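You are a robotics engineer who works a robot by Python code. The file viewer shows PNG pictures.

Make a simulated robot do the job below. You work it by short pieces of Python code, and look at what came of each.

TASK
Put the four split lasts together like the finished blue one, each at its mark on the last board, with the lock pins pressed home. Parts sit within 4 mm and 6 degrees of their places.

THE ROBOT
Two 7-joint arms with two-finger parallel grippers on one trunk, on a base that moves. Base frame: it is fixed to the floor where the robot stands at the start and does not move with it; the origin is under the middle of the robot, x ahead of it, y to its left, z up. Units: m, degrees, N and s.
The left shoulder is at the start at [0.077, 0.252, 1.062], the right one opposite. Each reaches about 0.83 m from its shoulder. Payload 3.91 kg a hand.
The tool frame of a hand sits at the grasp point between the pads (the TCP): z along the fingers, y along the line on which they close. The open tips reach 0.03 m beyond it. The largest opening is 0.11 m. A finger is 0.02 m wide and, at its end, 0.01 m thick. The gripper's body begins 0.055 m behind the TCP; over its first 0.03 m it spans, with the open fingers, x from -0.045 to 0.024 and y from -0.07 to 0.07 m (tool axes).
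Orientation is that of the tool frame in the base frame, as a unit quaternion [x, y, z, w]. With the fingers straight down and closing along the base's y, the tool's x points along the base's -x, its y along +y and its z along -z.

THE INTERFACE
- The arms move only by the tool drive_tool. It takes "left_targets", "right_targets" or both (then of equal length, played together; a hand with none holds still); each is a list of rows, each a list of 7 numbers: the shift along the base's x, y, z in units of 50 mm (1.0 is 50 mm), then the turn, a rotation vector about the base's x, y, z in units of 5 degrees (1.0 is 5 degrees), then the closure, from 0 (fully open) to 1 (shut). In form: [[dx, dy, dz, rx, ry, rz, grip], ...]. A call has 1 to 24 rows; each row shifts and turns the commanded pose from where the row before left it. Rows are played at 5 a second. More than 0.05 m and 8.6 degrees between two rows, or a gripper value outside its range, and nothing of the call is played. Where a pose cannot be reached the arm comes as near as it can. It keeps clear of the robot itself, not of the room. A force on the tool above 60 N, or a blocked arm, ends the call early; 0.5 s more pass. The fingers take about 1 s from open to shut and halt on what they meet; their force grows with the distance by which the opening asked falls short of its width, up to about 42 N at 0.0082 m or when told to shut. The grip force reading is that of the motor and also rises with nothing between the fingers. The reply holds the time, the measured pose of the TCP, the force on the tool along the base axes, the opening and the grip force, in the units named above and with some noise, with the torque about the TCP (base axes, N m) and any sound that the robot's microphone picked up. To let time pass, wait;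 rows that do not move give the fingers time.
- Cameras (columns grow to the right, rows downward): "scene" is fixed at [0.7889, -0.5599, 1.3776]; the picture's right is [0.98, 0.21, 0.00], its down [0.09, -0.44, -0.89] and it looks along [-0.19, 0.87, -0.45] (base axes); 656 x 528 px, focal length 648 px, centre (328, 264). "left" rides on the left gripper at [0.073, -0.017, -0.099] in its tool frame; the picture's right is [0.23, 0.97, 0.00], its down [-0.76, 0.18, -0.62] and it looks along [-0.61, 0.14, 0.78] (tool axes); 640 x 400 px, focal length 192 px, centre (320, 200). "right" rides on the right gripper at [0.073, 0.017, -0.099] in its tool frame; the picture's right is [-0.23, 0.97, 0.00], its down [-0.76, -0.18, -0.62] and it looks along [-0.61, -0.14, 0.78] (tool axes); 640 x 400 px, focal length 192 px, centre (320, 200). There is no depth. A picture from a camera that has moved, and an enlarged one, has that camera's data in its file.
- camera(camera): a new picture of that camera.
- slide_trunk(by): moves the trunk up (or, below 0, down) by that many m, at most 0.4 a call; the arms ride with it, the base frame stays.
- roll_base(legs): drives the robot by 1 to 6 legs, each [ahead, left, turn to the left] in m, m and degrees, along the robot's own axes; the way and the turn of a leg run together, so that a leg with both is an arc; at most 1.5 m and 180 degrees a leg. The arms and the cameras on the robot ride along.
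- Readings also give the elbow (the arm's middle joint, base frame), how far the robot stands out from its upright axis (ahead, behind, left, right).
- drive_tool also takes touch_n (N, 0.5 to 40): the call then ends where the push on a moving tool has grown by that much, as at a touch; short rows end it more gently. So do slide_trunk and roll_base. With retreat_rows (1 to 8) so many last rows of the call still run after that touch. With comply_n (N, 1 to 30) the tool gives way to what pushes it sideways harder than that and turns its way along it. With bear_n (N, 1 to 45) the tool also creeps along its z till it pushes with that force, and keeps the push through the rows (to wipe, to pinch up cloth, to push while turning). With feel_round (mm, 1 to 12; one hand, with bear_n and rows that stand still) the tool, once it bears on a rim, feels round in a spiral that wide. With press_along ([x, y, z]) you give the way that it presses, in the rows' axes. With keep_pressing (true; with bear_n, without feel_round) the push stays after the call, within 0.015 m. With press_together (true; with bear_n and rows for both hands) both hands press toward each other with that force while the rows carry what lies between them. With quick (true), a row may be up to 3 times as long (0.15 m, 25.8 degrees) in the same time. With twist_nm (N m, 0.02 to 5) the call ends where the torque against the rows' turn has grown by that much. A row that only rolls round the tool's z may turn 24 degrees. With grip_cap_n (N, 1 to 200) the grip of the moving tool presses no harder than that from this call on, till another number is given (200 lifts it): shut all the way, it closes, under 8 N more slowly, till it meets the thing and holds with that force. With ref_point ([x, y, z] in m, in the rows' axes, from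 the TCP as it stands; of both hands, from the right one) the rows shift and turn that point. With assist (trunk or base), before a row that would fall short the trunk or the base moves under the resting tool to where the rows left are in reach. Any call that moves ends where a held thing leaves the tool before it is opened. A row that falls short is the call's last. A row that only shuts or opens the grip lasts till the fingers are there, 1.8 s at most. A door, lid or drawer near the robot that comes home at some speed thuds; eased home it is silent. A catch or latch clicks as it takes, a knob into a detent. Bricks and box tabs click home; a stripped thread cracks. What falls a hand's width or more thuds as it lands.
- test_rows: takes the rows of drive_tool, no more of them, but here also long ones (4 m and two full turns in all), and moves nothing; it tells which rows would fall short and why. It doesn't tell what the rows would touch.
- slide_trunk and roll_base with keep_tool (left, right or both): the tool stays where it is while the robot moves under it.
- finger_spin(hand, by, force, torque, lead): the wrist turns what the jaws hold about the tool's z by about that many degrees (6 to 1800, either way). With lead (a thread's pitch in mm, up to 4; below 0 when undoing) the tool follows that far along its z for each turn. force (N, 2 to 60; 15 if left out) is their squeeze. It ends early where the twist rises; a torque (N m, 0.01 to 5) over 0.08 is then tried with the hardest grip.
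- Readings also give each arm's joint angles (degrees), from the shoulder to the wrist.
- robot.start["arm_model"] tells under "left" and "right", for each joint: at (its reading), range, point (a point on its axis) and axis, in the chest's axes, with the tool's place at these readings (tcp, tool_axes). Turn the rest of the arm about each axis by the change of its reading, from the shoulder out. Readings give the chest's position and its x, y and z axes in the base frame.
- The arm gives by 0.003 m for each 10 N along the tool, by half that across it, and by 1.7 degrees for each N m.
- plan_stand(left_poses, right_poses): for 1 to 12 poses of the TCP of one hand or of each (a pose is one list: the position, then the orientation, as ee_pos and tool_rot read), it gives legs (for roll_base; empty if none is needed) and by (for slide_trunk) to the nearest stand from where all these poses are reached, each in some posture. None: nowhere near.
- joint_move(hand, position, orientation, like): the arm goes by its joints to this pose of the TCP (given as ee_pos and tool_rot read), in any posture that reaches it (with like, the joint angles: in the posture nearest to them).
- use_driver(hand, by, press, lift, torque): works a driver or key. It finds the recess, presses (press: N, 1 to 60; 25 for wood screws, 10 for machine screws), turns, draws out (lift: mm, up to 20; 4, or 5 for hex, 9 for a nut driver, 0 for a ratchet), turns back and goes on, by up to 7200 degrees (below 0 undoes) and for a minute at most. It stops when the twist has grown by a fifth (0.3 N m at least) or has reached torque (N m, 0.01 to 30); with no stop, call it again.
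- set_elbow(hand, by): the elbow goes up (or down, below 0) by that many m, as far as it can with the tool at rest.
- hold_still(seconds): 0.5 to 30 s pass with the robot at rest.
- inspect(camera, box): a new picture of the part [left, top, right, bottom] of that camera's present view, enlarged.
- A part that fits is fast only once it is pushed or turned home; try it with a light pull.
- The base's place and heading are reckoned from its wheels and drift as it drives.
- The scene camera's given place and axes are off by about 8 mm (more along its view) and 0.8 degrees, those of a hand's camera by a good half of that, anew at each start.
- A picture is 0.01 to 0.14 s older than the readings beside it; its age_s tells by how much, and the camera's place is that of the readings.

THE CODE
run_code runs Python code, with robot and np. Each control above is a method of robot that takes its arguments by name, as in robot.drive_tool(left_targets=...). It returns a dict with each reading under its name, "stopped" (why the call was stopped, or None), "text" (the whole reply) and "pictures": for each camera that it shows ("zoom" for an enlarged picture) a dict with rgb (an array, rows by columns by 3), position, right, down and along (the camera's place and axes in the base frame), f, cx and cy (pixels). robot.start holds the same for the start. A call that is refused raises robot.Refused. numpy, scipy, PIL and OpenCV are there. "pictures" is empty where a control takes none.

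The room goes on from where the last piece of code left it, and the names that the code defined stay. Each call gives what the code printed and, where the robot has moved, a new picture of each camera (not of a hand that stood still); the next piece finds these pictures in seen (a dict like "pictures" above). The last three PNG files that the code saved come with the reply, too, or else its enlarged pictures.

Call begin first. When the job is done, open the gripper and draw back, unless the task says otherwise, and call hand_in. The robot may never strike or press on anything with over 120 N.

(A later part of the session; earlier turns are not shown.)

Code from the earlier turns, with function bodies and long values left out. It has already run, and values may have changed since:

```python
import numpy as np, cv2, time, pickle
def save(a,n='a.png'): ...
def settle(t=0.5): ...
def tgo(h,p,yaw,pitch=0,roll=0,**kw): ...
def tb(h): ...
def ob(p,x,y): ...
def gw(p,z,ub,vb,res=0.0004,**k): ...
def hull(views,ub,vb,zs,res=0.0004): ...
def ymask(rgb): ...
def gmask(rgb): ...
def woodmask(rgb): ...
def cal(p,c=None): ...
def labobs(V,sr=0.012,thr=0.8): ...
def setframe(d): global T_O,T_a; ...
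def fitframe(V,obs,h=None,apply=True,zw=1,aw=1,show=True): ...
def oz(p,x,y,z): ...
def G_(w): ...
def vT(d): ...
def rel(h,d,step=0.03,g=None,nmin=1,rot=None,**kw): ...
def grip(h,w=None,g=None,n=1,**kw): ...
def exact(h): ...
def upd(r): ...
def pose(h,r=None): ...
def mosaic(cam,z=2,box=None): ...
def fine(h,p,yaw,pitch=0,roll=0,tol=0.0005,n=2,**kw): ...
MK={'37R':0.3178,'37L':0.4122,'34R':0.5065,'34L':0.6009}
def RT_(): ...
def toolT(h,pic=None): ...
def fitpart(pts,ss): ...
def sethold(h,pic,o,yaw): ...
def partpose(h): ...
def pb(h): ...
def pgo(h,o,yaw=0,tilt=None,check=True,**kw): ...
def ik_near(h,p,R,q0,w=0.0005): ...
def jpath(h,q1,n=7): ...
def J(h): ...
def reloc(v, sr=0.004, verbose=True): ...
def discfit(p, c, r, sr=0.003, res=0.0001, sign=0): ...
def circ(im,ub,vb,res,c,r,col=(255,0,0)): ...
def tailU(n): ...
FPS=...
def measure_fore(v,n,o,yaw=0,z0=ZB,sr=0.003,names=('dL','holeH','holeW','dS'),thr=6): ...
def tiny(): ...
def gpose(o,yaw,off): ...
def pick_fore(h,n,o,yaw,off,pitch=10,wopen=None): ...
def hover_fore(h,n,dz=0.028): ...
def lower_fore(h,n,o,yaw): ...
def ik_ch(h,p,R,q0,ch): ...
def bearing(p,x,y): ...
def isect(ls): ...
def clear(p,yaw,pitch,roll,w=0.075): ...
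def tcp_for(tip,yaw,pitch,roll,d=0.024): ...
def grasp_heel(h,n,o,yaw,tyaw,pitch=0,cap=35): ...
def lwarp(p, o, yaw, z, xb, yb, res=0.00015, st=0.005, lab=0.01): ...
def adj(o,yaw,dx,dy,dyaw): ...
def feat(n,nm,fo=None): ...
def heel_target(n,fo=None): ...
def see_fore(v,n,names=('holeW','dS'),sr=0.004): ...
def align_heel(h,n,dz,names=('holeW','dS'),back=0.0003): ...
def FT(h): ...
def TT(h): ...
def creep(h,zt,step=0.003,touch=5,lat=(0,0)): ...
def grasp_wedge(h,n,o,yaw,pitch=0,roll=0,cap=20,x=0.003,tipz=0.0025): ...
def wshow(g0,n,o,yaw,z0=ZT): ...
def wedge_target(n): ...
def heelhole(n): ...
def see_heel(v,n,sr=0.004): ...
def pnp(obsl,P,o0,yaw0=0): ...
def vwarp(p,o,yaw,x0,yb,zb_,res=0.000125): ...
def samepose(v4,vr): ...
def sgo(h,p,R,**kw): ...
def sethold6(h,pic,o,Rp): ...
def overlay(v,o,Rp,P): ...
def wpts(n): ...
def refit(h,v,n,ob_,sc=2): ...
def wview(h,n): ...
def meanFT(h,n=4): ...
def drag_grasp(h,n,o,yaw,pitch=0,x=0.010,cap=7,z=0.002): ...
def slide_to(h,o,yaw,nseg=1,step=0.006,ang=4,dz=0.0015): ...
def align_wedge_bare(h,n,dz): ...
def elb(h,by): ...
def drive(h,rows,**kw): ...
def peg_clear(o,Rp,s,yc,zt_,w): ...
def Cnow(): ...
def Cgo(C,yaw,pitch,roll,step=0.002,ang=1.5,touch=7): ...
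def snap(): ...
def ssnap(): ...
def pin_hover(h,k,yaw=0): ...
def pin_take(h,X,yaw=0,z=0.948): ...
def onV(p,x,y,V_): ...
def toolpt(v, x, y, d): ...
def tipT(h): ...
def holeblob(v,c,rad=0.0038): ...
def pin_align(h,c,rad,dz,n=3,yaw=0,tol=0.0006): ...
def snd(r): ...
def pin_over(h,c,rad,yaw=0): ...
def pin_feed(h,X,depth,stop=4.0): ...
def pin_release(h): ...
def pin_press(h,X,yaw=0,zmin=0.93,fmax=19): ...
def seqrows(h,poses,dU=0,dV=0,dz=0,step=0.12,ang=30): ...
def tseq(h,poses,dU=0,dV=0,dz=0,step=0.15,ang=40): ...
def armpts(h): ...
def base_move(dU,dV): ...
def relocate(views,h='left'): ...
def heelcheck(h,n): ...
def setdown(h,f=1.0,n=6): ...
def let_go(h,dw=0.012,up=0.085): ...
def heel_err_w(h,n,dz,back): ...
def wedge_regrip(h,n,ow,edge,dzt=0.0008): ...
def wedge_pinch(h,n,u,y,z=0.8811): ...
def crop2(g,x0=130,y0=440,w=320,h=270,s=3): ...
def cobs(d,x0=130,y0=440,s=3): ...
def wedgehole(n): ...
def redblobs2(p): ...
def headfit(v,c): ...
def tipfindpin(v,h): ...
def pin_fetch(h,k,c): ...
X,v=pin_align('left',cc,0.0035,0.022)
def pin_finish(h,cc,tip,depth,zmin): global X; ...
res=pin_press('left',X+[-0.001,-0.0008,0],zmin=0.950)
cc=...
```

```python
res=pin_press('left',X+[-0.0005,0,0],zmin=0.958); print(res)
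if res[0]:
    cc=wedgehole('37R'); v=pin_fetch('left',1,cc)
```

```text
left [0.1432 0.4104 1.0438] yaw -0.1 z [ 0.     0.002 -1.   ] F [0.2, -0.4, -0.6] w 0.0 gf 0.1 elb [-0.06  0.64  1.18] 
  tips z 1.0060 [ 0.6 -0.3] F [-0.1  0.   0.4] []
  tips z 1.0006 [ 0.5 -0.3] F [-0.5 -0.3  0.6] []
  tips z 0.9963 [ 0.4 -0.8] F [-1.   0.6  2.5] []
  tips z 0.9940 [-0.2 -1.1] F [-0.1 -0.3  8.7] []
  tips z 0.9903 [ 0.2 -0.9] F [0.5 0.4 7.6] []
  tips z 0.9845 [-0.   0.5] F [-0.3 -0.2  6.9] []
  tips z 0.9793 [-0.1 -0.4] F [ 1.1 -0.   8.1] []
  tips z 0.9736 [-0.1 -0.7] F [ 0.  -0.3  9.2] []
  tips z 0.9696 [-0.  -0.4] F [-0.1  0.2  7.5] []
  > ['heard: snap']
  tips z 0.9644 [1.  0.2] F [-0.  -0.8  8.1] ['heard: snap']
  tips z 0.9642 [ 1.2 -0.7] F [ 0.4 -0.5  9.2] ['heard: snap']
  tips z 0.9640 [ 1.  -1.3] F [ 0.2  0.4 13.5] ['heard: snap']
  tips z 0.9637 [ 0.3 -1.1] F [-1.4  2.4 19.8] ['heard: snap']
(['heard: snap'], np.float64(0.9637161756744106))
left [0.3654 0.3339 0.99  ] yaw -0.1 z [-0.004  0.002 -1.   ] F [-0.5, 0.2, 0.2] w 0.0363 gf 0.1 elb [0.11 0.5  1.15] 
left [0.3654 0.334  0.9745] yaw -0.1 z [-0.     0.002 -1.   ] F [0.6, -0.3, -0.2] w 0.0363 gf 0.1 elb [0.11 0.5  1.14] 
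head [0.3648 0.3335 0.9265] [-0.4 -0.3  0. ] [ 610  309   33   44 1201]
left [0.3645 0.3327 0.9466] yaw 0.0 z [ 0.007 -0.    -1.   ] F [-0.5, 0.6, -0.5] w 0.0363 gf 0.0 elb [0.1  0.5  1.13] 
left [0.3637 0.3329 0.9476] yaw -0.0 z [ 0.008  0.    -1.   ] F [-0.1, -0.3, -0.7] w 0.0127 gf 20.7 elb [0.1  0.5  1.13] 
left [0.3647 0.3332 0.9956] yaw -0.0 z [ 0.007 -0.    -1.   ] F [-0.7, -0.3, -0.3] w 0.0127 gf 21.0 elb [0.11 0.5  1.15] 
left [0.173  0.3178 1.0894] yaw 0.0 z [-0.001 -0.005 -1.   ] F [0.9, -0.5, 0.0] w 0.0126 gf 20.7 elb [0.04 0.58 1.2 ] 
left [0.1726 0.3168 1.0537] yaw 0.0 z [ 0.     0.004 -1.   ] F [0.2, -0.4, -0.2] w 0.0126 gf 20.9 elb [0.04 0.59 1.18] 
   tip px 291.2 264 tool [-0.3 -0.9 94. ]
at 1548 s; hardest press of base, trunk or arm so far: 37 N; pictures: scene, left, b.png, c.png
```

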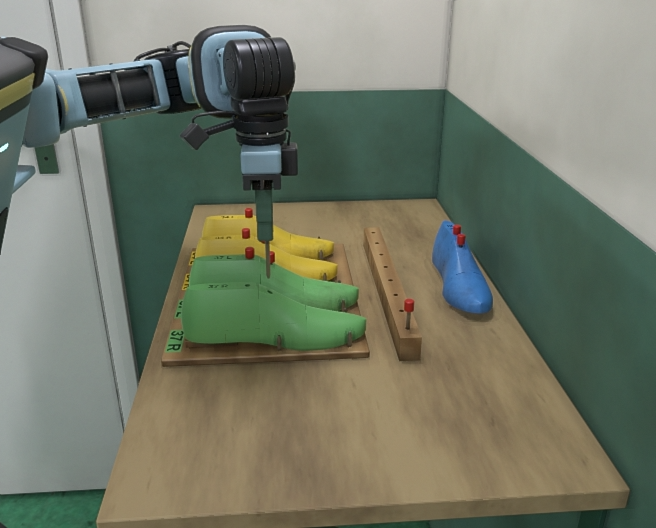

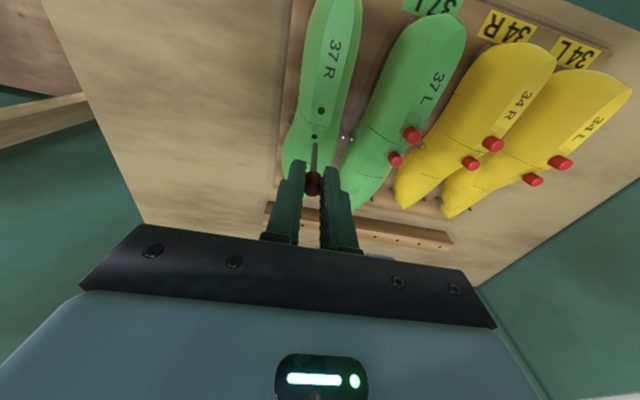

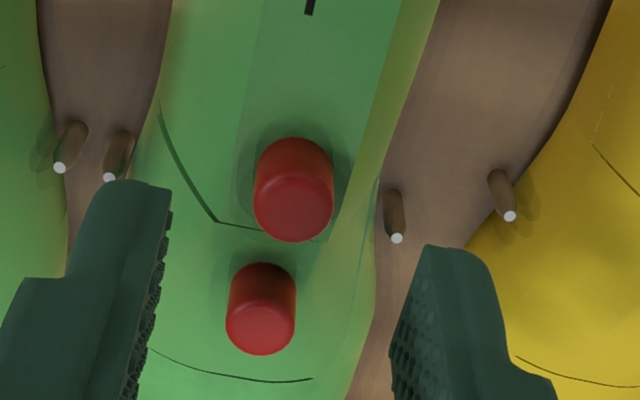

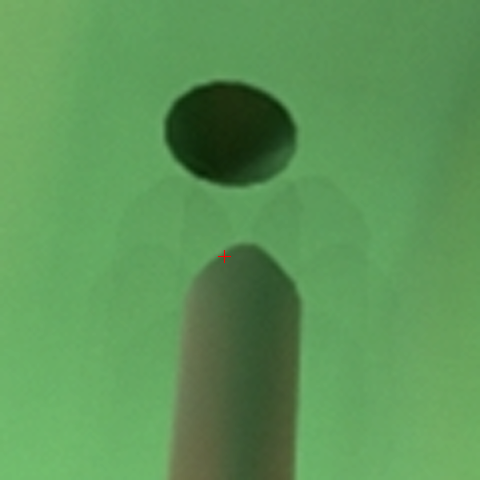

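```python
d=pin_finish('left',cc,(296.3,260.8),0.034,0.95)
```

```text
[ 0.0006 -0.0001  0.094 ]
   blob [292.6 233.2] [ 32  26 652]
  hole [0.1731 0.3163 0.9362] err [ 2.  -0.7 -1.5]
   blob [298.4 232. ] [ 33  26 668]
  hole [0.1729 0.3158 0.9362] err [ 0.9  0.4 -0.1]
   blob [299.5 227.9] [ 33  26 679]
  hole [0.1734 0.3161 0.9362] err [ 0.2  0.5 -0.7]
   [ 0.5 -1.   2.9] F [-0.9 -0.5  0.4] T [-0.   -0.01 -0.02]
   [ 0.4 -0.5 -2.3] F [-0.3  0.1  0.5] T [0.   0.01 0.  ]
   [  0.5   0.7 -11. ] F [-0.4 -0.8 -0.3] T [ 0.    0.   -0.01]
   [  0.    0.4 -15.8] F [ 0.5 -0.   0. ] T [ 0.02 -0.02  0.02]
   [  0.8   0.3 -20.1] F [-0.8 -0.1  1.9] T [0.03 0.05 0.01]
   [  0.4   0.1 -27.5] F [0.5 1.1 4.7] T [ 0.12 -0.07  0.  ]
depth 0.02751116375772744
head off [-0.1 -0.2] [  82  111 7611]
at 1562 s; hardest press of base, trunk or arm so far: 37 N; pictures: scene, left, a.png
```

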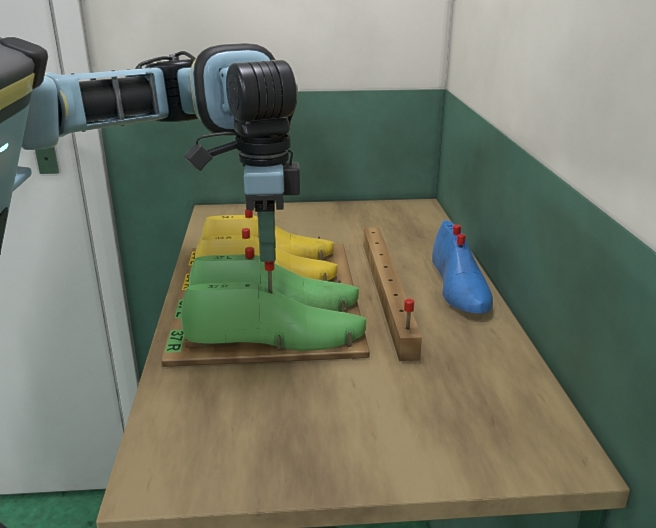

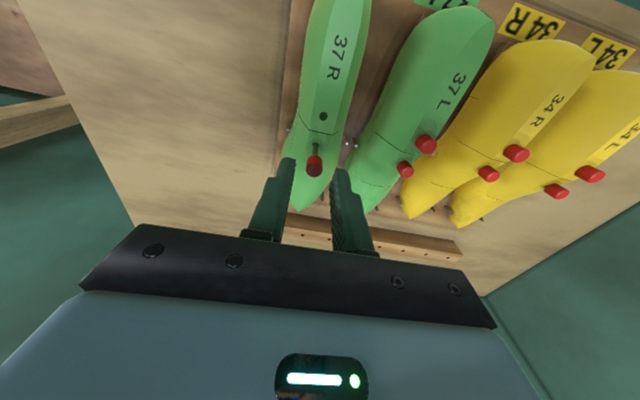

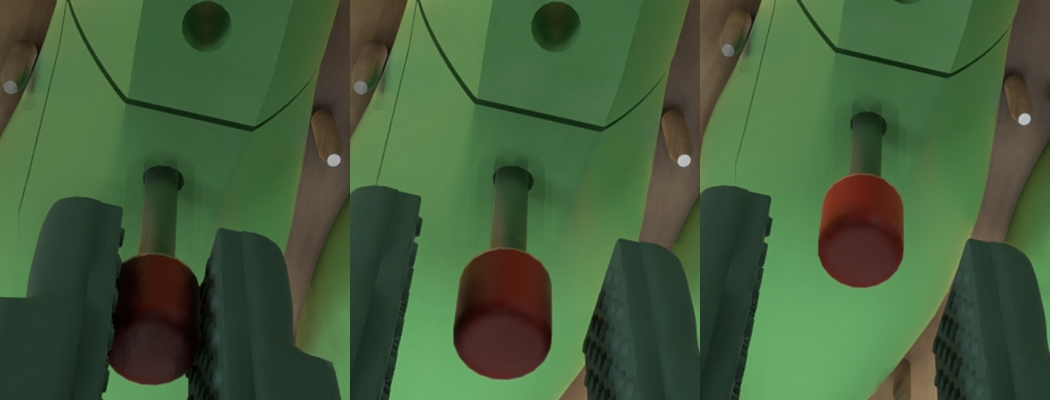

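```python
res=pin_press('left',X,zmin=0.950); print(res)
if res[0]:
    cc=heelhole('37R'); v=pin_fetch('left',0,cc)
```

```text
left [0.1739 0.316  1.0285] yaw 0.0 z [-0.    -0.003 -1.   ] F [0.5, -0.7, -1.3] w 0.0 gf 0.0 elb [0.03 0.59 1.17] 
  tips z 0.9905 [ 0.7 -0. ] F [ 0.1 -0.5 -0.6] []
  tips z 0.9875 [0.8 0.4] F [-0.6  0.4  4.7] []
  tips z 0.9833 [ 0.8 -0.4] F [-0.6  0.5  6.4] []
  tips z 0.9791 [ 1.3 -0.6] F [-0.3  0.5  6.7] []
  tips z 0.9732 [ 1.  -0.5] F [-0.2  0.4  8.3] []
  tips z 0.9689 [ 0.4 -0.9] F [-0.3  0.9  7. ] []
  tips z 0.9640 [ 0.7 -0.7] F [-1.1  0.2  7.4] []
  tips z 0.9584 [0.2 0. ] F [-0.3  0.4  7. ] []
  > ['heard: snap']
  tips z 0.9545 [1.  0.5] F [-0.5  1.2 11.6] ['heard: snap']
  tips z 0.9541 [0.6 0.4] F [-1.4  0.5 16.1] ['heard: snap']
  tips z 0.9543 [0.6 0.1] F [-1.5  0.6 20.6] ['heard: snap']
(['heard: snap'], np.float64(0.9542528209963086))
left [0.3657 0.2846 0.9904] yaw 0.0 z [-0.005 -0.002 -1.   ] F [-0.3, 0.6, -0.7] w 0.0361 gf 0.0 elb [0.12 0.47 1.16] 
left [0.3651 0.2839 0.9751] yaw 0.0 z [-0.    -0.001 -1.   ] F [-0.2, -0.3, -0.3] w 0.0361 gf 0.0 elb [0.13 0.48 1.15] 
head [0.3648 0.2835 0.9265] [-0.4 -0.3  0. ] [ 611  308   32   44 1190]
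left [0.3653 0.2821 0.9464] yaw 0.0 z [-0.001  0.007 -1.   ] F [0.7, -0.4, 1.3] w 0.0361 gf 0.1 elb [0.12 0.47 1.14] 
left [0.3658 0.283  0.9465] yaw -0.1 z [-0.001  0.009 -1.   ] F [-0.2, -0.1, -0.1] w 0.0126 gf 17.3 elb [0.12 0.47 1.14] 
left [0.3653 0.2816 0.9954] yaw -0.1 z [ 0.     0.008 -1.   ] F [-0.2, -0.5, -0.8] w 0.0126 gf 16.4 elb [0.13 0.47 1.16] 
left [0.1426 0.3153 1.0896] yaw -0.1 z [ 0.001  0.001 -1.   ] F [-0.2, -0.1, -1.4] w 0.0126 gf 16.2 elb [0.03 0.59 1.2 ] 
left [0.1423 0.3169 1.0644] yaw -0.3 z [-0.001  0.005 -1.   ] F [0.7, -0.3, -1.0] w 0.0126 gf 17.2 elb [0.03 0.59 1.2 ] 
   tip px 293.1 263 tool [ 0.  -0.6 94. ]
at 1601 s; hardest press of base, trunk or arm so far: 37 N; pictures: scene, left, b.png, c.png
```

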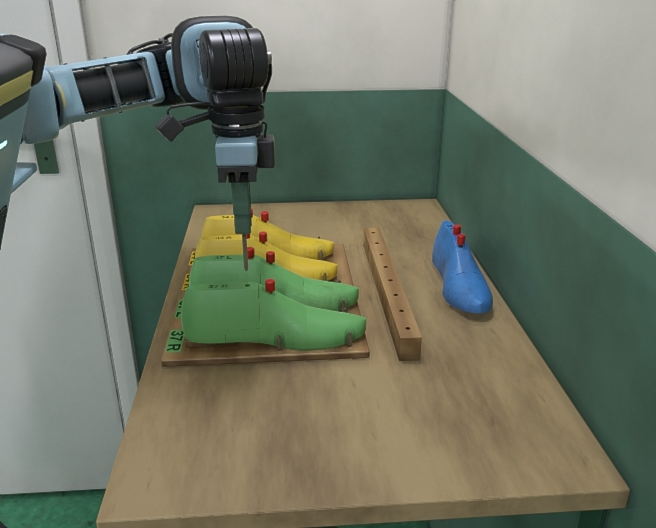

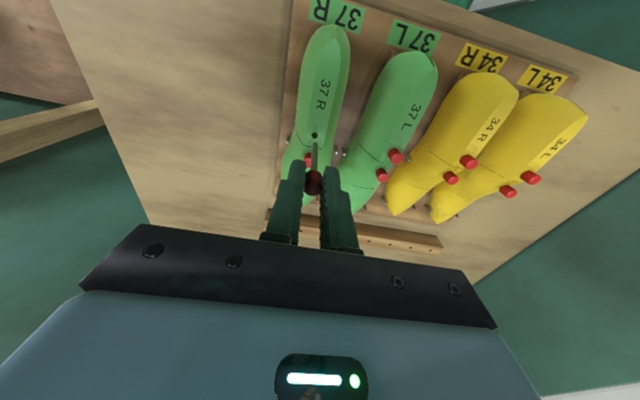

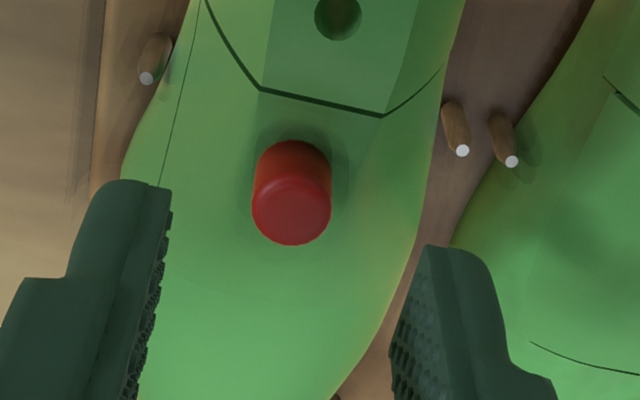

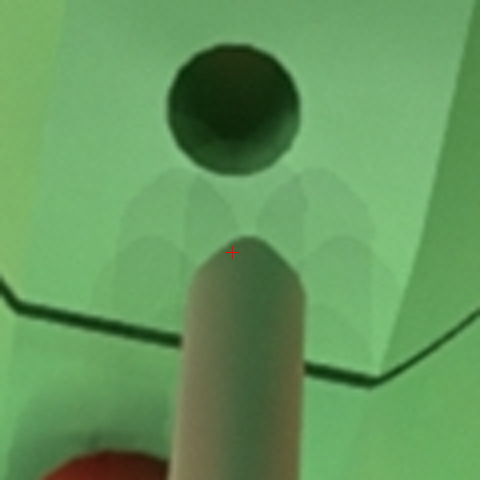

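```python
d=pin_finish('left',cc,(297,259),0.034,0.95)
```

```text
[ 0.001 -0.     0.094]
   blob [293.3 227.1] [ 33  32 838]
  hole [0.1423 0.3167 0.947 ] err [ 1.1 -0.9 -1.6]
   blob [299.5 226.4] [ 33  33 859]
  hole [0.1421 0.3165 0.947 ] err [ 0.1  0.3 -0.2]
   [ 1.3 -1.5  3.3] F [0.4 0.2 0.9] T [-0.01  0.01  0.01]
   [ 1.3 -0.7 -2.8] F [ 0.3 -1.3  0.1] T [ 0.02 -0.02  0.03]
   [ 1.1 -0.8 -9.4] F [-0.2 -0.6 -0.5] T [ 0.03  0.02 -0.02]
   [ -0.    0.4 -17.4] F [ 0.2 -0.3 -0.4] T [-0.02 -0.02  0.04]
   [  1.8  -0.6 -21.6] F [-1.  -0.3 -1.1] T [-0.02 -0.02  0.01]
   [  1.7  -0.7 -26.1] F [0.2 0.4 3.7] T [ 0.02  0.05 -0.01]
   [  1.6  -0.3 -33.5] F [-0.5  0.2  5.9] T [ 0.08 -0.04 -0.02]
depth 0.033454884955104625
head off [ 2.8 -1. ] [  97  135 9800]
at 1616 s; hardest press of base, trunk or arm so far: 37 N; pictures: scene, left, a.png
```

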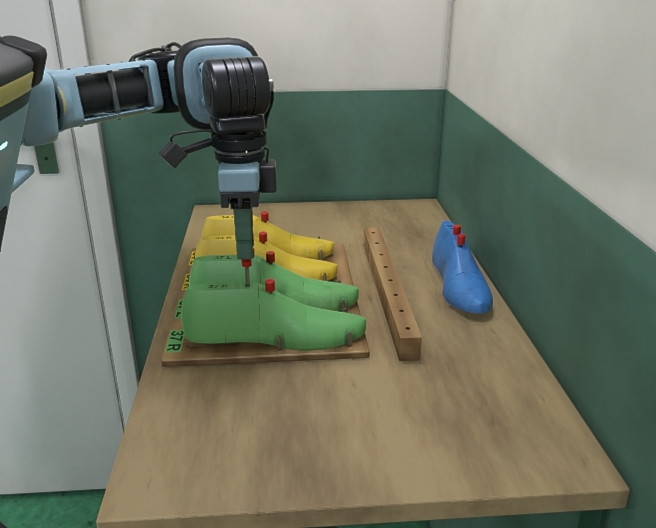

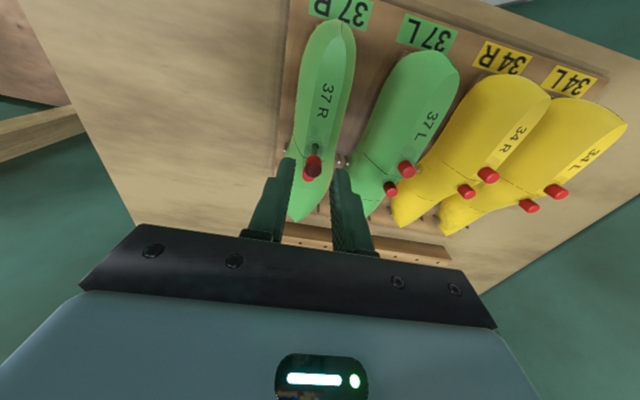

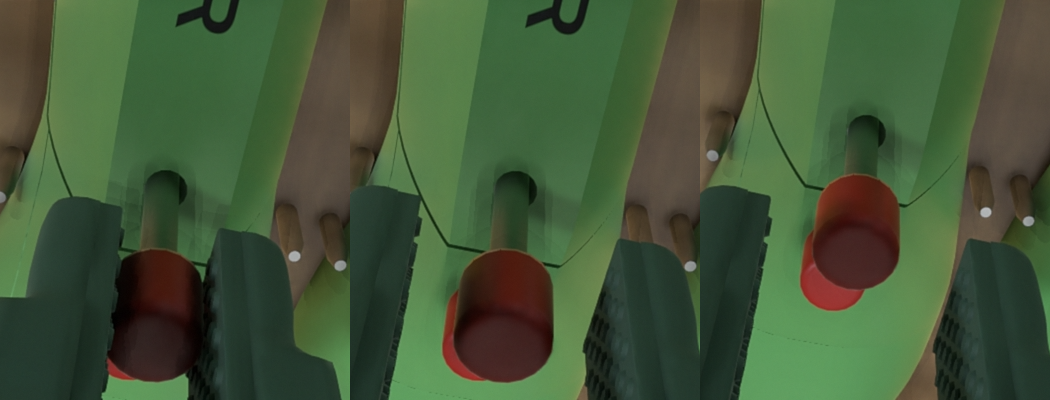

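```python
res=pin_press('left',X+[0.001,-0.0004,0],zmin=0.958); print(res)
rel('left',[0,0,0.02]); grip('left',0.11)
FV=[]
for n in ('37R','37L','34R','34L'):
    r=tgo('left',(0.235,MK[n]+0.017,1.045),0,3,step=0.03,touch_n=8); settle(); FV.append(reloc(mosaic('left',2)))
save(FV[1]['rgb'],'a.png')
sc=robot.inspect(camera='scene',box=[160,190,380,367])['pictures']['zoom']; save(sc['rgb'],'c.png')
```

```text
left [0.1435 0.316  1.0323] yaw 0.3 z [-0.001 -0.003 -1.   ] F [0.1, -0.2, -0.3] w 0.0 gf 0.1 elb [0.02 0.6  1.18] 
  tips z 0.9952 [ 0.1 -0.4] F [-0.7  0.1 -0.1] []
  tips z 0.9939 [ 0.7 -0.5] F [-0.1  0.5  9.2] []
  tips z 0.9886 [ 0.1 -0.5] F [0.1 0.7 8.3] []
  tips z 0.9837 [ 0.2 -1.3] F [-0.6  0.2  7. ] []
  tips z 0.9790 [-0.2 -0.3] F [-0.3  1.2  8.3] []
  tips z 0.9742 [ 0.4 -0.3] F [-0.8  1.1  6.9] []
  tips z 0.9690 [-0.4  0.3] F [-0.2 -0.   7.8] []
  > ['heard: snap']
  tips z 0.9638 [0.2 0.5] F [-0.5  0.7  7.5] ['heard: snap']
  tips z 0.9636 [-0.6  1. ] F [-1.1 -0.1 11.3] ['heard: snap']
  tips z 0.9636 [-0.8  1. ] F [-1.7  0.9 16.9] ['heard: snap']
  tips z 0.9638 [-0.4  1. ] F [-2.1  2.2 23.3] ['heard: snap']
(['heard: snap'], np.float64(0.9638310498046314))
left [0.2344 0.3349 1.046 ] yaw -0.3 z [-0.053 -0.    -0.999] F [-0.6, 0.2, 0.5] w 0.1098 gf 0.0 elb [0.05 0.57 1.18] 
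reloc n 8 [ 0.1 -0.1  0.1] [-0.03 -0.01 -0.3 ] rms 0.14
left [0.2347 0.4298 1.0442] yaw 0.1 z [-0.057 -0.002 -0.998] F [0.5, -0.4, 1.3] w 0.1098 gf 0.0 elb [0.   0.61 1.19] 
reloc n 9 [-0.3  0.4  0.9] [ 0.03 -0.08 -0.27] rms 0.21
left [0.2361 0.5236 1.0455] yaw 0.2 z [-0.048 -0.002 -0.999] F [-0.2, 0.2, 0.5] w 0.1098 gf 0.0 elb [-0.04  0.64  1.19] 
reloc n 8 [ 0.3 -0.8  0.8] [ 0.07  0.02 -0.23] rms 0.23
left [0.2354 0.6178 1.0444] yaw 0.2 z [-0.048 -0.002 -0.999] F [-0.9, 0.2, -0.4] w 0.1098 gf 0.1 elb [-0.06  0.64  1.19] 
reloc n 9 [1.1 0.2 2.5] [ 0.1   0.15 -0.23] rms 0.17
at 1660 s; hardest press of base, trunk or arm so far: 37 N; pictures: scene, left, b.png, a.png, c.png
```

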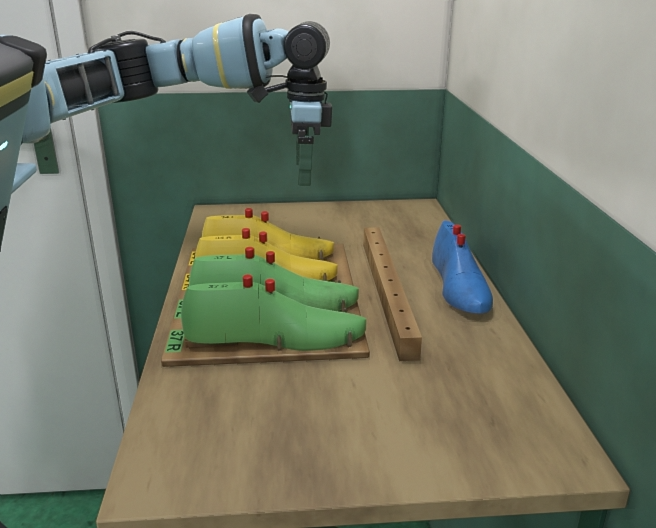

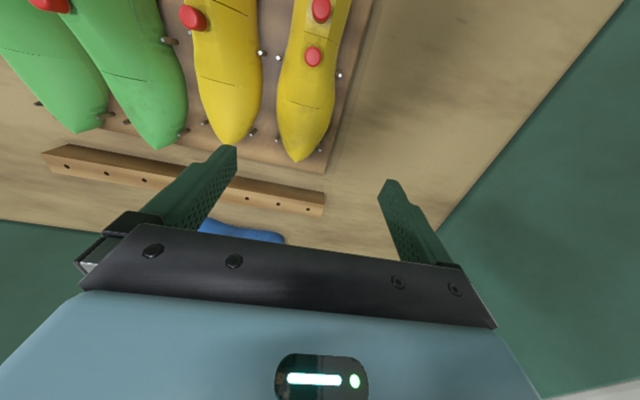

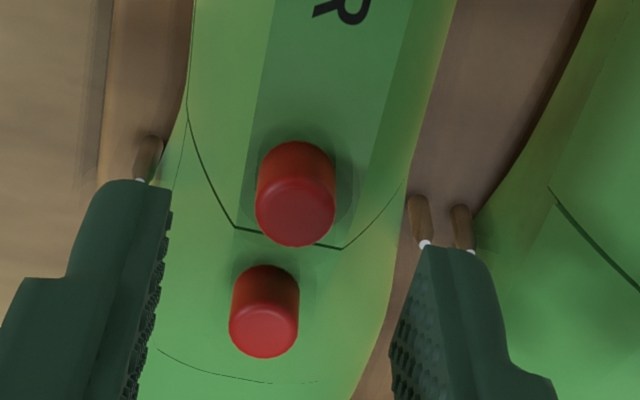

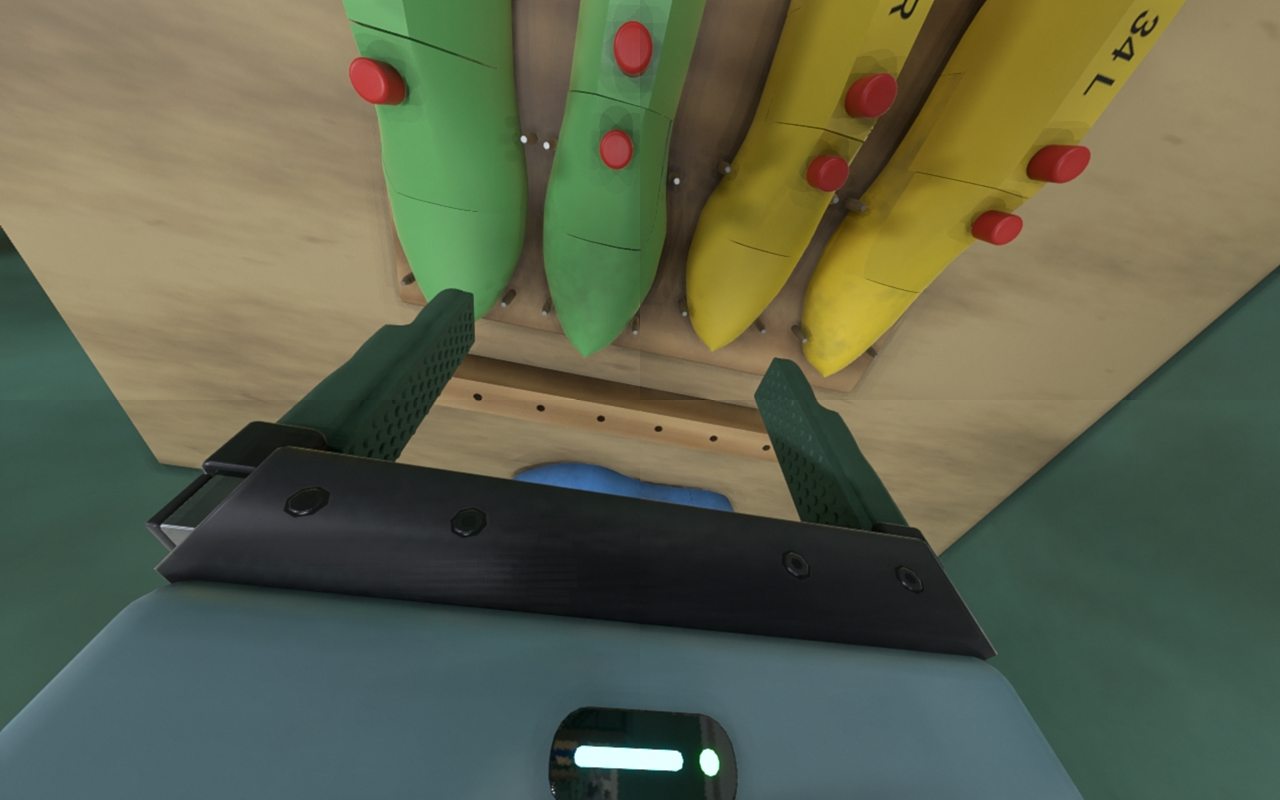

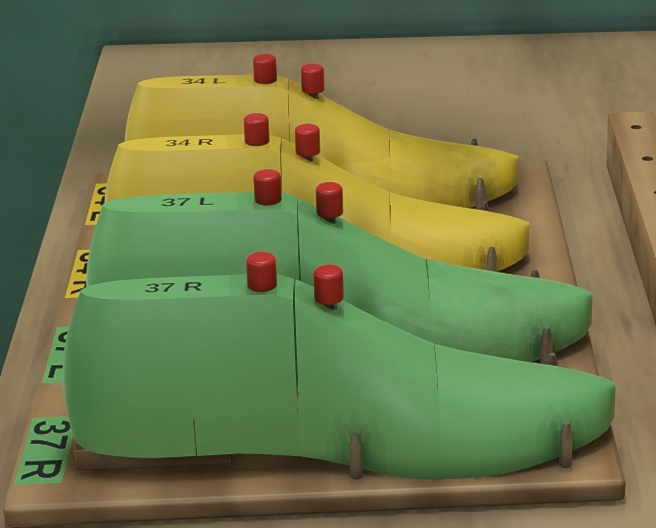

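```python
ims=[]
for n,v in zip(('37R','37L','34R','34L'),FV):
    out=[]
    for nm,zt in (('holeH',0.9637 if n[:2]=='37' else 0.9563),('holeW',0.9545 if n[:2]=='37' else 0.9493)):
        tg=np.array([tailU(n)+FPS[n[:2]][nm][0],MK[n],zt-0.008]); Xh,b=headfit(v,tg); out.append(Xh); print(n,nm,'off mm',((Xh-tg)[:2]*1000).round(1))
    ims.append(gw(v,0.885,[0.10,0.33],[MK[n]-0.048,MK[n]+0.048],0.0003))
save(np.hstack([i[:760,:320] for i in ims]),'a.png')
r=tgo('left',(0.235,0.46,1.09),0,15,step=0.03,touch_n=8); settle(); v=reloc(mosaic('left',2)); save(v['rgb'],'b.png')
sc=robot.inspect(camera='scene',box=[410,205,520,325])['pictures']['zoom']; save(sc['rgb'],'c.png')
```

```text
37R holeH off mm [-0.6 -1.9]
37R holeW off mm [ 0.1 -1.7]
37L holeH off mm [-0.9 -0.9]
37L holeW off mm [ 0.2 -1.1]
34R holeH off mm [-0.2  0.6]
34R holeW off mm [-1.3 -0. ]
34L holeH off mm [0.6 0.2]
34L holeW off mm [ 0.6 -0.2]
left [0.2354 0.4614 1.0907] yaw -0.1 z [-0.261 -0.001 -0.965] F [-0.1, 0.4, 0.0] w 0.1098 gf 0.1 elb [0.01 0.6  1.23] 
reloc n 9 [ 0.4 -0.7  0.3] [ 0.05 -0.02 -0.08] rms 0.26
at 1667 s; hardest press of base, trunk or arm so far: 37 N; pictures: scene, left, a.png, b.png, c.png
```

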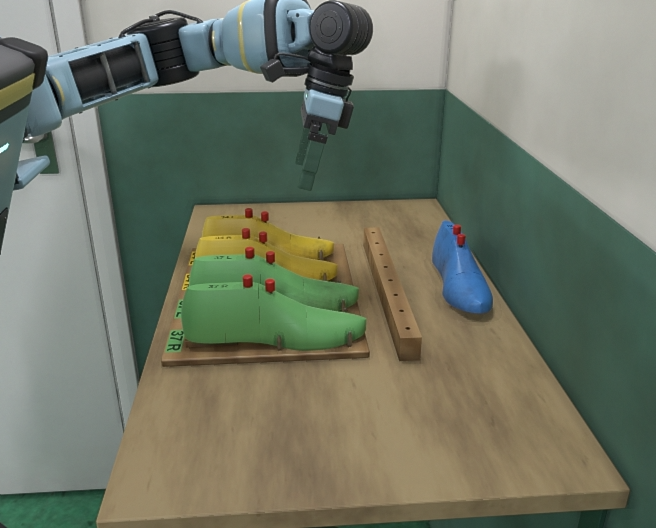

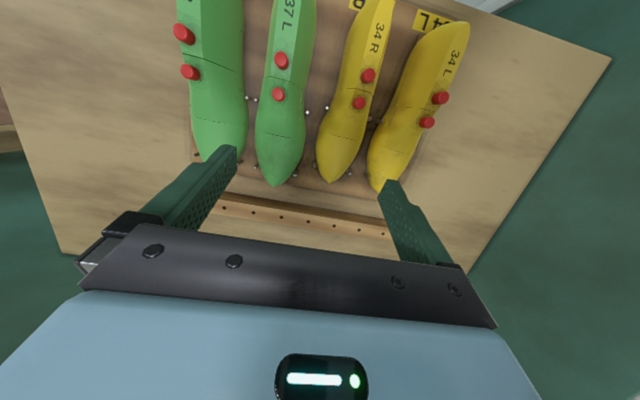

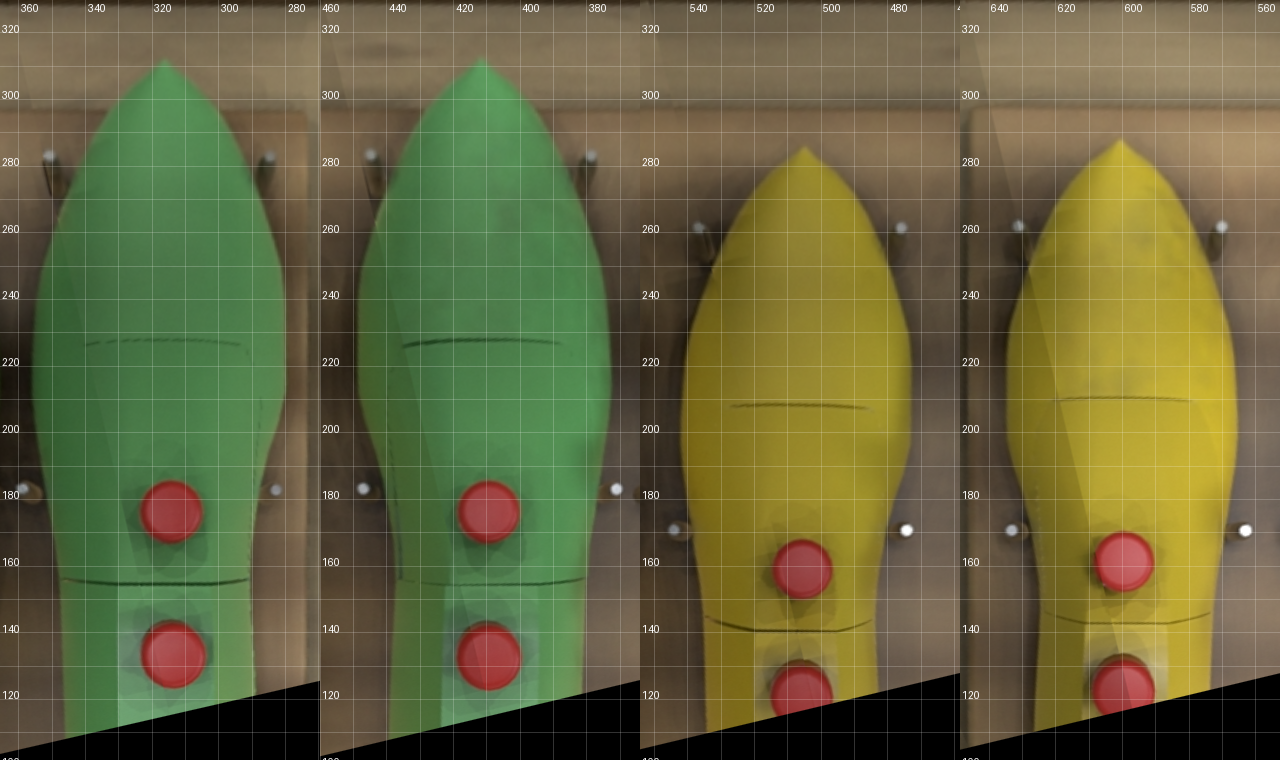

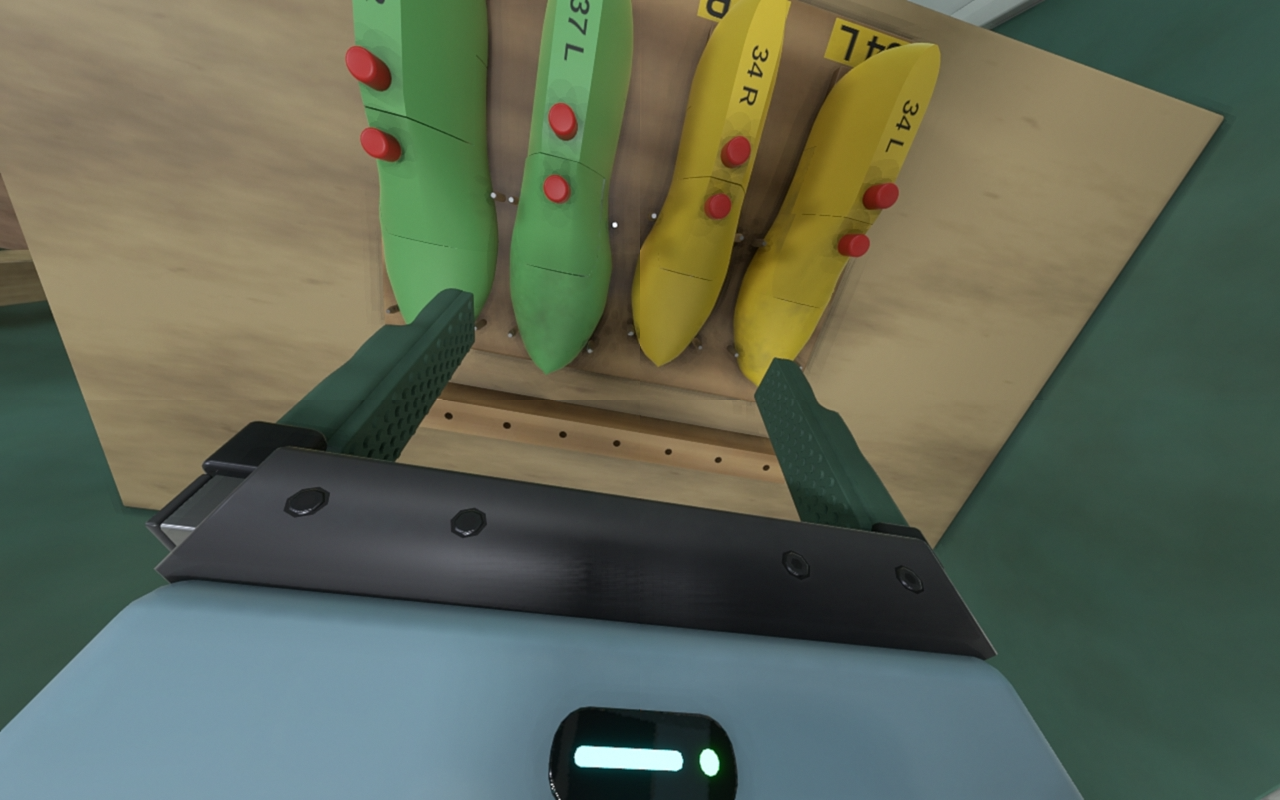

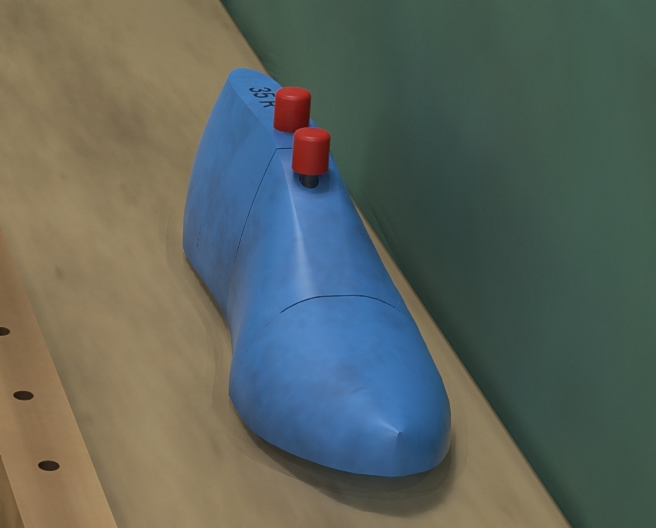

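```python
ims=[]
for n in ('37R','37L','34R','34L'):
    r=tgo('left',(0.145,MK[n]+0.017,1.045),0,3,step=0.03,touch_n=8)
    if r is None: continue
    settle(); v=reloc(mosaic('left',2)); zt=heelhole(n)[2]
    ims.append(gw(v,zt,[0.03,0.16],[MK[n]-0.032,MK[n]+0.032],0.0002)[:650,:320])
save(np.hstack(ims),'a.png'); print(MK)
```

```text
left [0.1449 0.3332 1.046 ] yaw -0.2 z [-0.049  0.007 -0.999] F [0.2, 0.9, -0.7] w 0.1098 gf 0.0 elb [0.01 0.6  1.21] 
reloc n 12 [-1.  -0.8 -1.2] [ 0.04 -0.21 -0.1 ] rms 0.17
left [0.1442 0.4299 1.0442] yaw 0.1 z [-0.052 -0.001 -0.999] F [-0.2, -0.6, -0.7] w 0.1098 gf 0.0 elb [-0.06  0.64  1.21] 
reloc n 13 [-0.3 -0.7 -0.6] [ 0.17 -0.04  0.01] rms 0.29
left [0.1453 0.5227 1.0444] yaw 0.1 z [-0.052 -0.001 -0.999] F [-0.2, 0.0, 0.1] w 0.1098 gf 0.1 elb [-0.12  0.66  1.2 ] 
reloc n 9 [ 0.5 -1.3  0.4] [0.38 0.13 0.02] rms 0.27
left [0.1453 0.6176 1.0444] yaw 0.1 z [-0.053  0.    -0.999] F [0.0, 0.2, -0.1] w 0.1098 gf 0.1 elb [-0.15  0.66  1.2 ] 
reloc n 10 [-0.6 -0.4  1.8] [ 0.29  0.05 -0.01] rms 0.64
{'37R': 0.3178, '37L': 0.4122, '34R': 0.5065, '34L': 0.6009}
at 1689 s; hardest press of base, trunk or arm so far: 37 N; pictures: scene, left, a.png
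```

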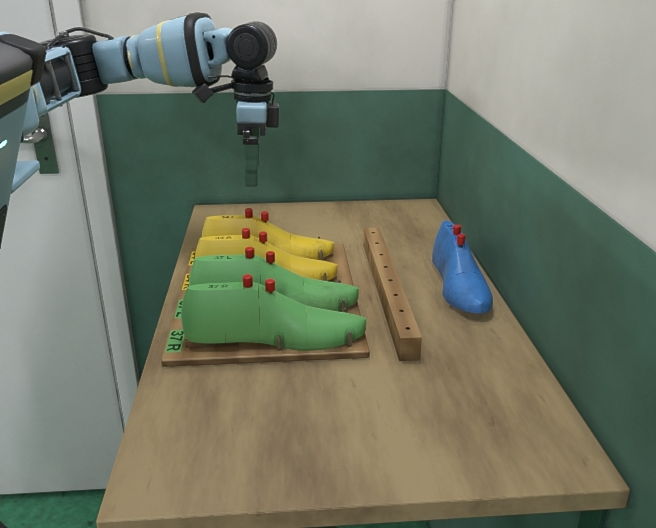

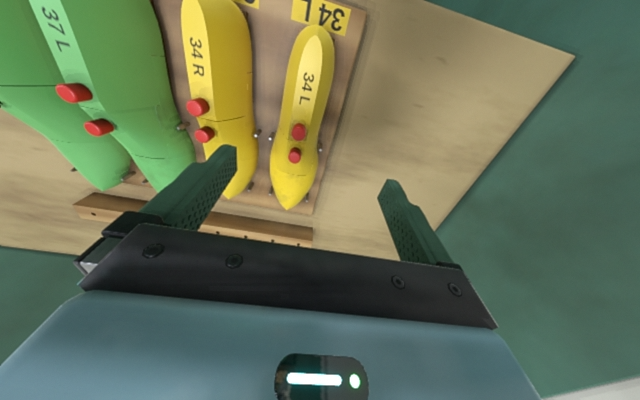

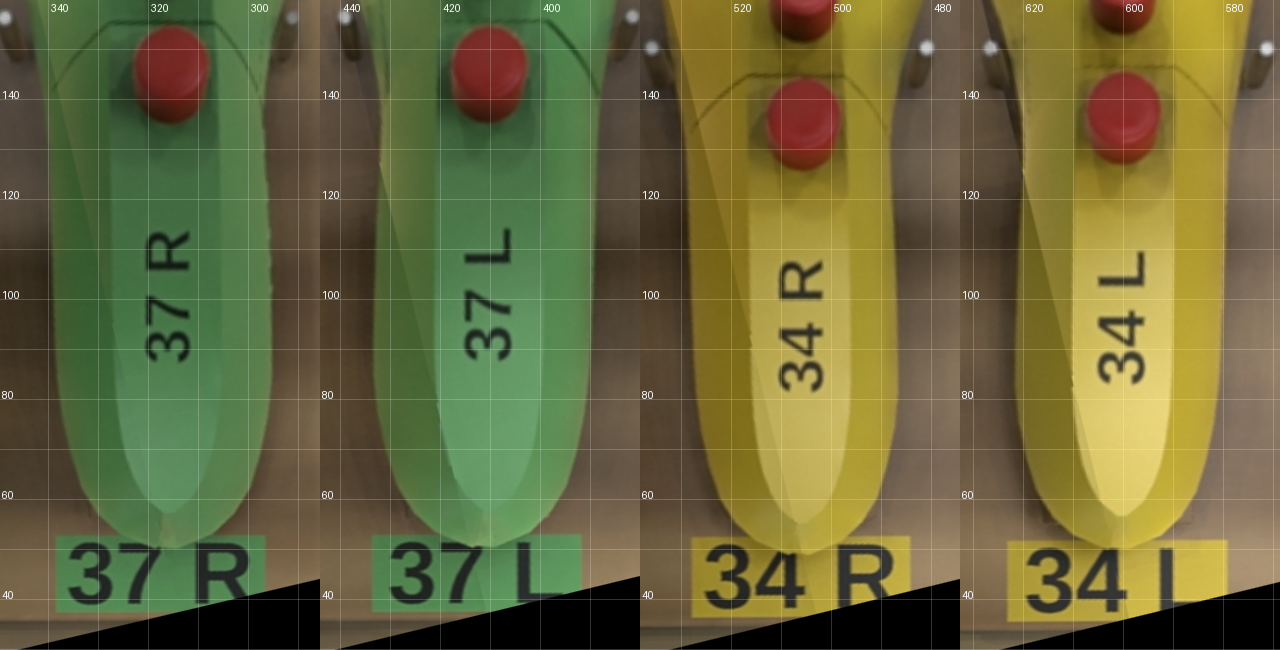

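```python
r=tgo('left',(0.16,0.45,1.10),0,0,step=0.03)
grip('right',0.11); 
base_move(-0.22,0); settle(2.0); tb('left'); tb('right')
sc=robot.inspect(camera='scene',box=[150,180,510,400])['pictures']['zoom']; save(sc['rgb'],'c.png')
```

```text
left [0.1597 0.4503 1.1005] yaw -0.3 z [ 0.003 -0.001 -1.   ] F [0.6, 0.4, -0.3] w 0.1098 gf 0.0 elb [-0.07  0.65  1.22] 
origin [-0.444  0.084  0.003] 16.6 None [] ['stands out: [0.435, 0.28, 0.637, 0.461]']
left [-0.061   0.4532  1.1012] yaw -0.1 z [ 0.003 -0.003 -1.   ] F [-0.8, 0.4, -0.6] w 0.1098 gf 0.0 elb [-0.29  0.65  1.22] 
right [-0.4767 -0.2792  0.3997] yaw 0.2 z [-0.    -0.001 -1.   ] F [-1.0, -0.2, -0.4] w 0.1099 gf 0.1 elb [-0.4  -0.31  0.89] 
at 1696 s; hardest press of base, trunk or arm so far: 37 N; pictures: scene, right, left, c.png
```

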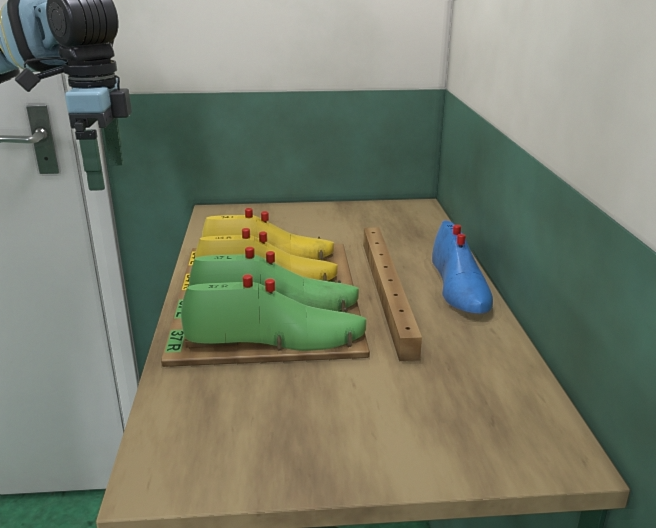

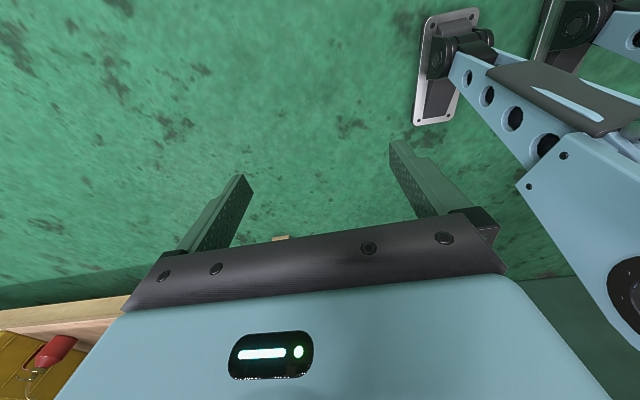

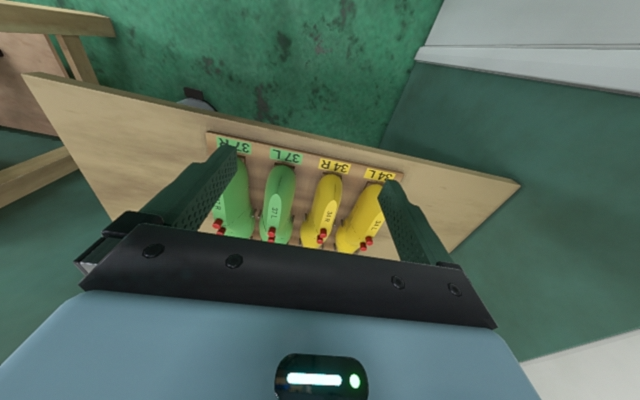

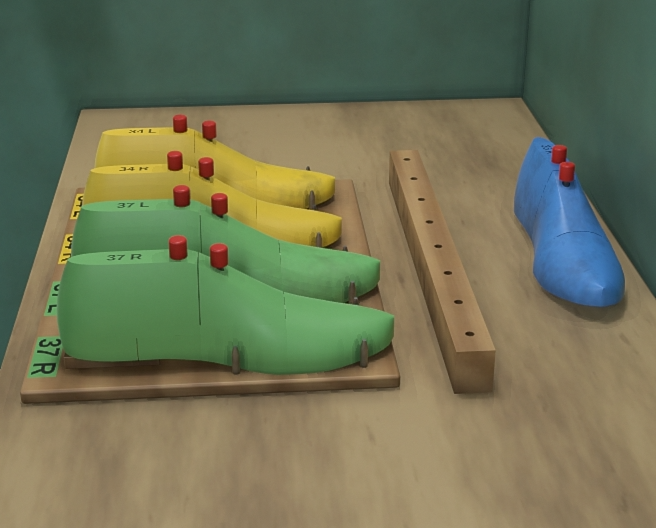

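Request:
hand_in()

```text
Handed in.
```

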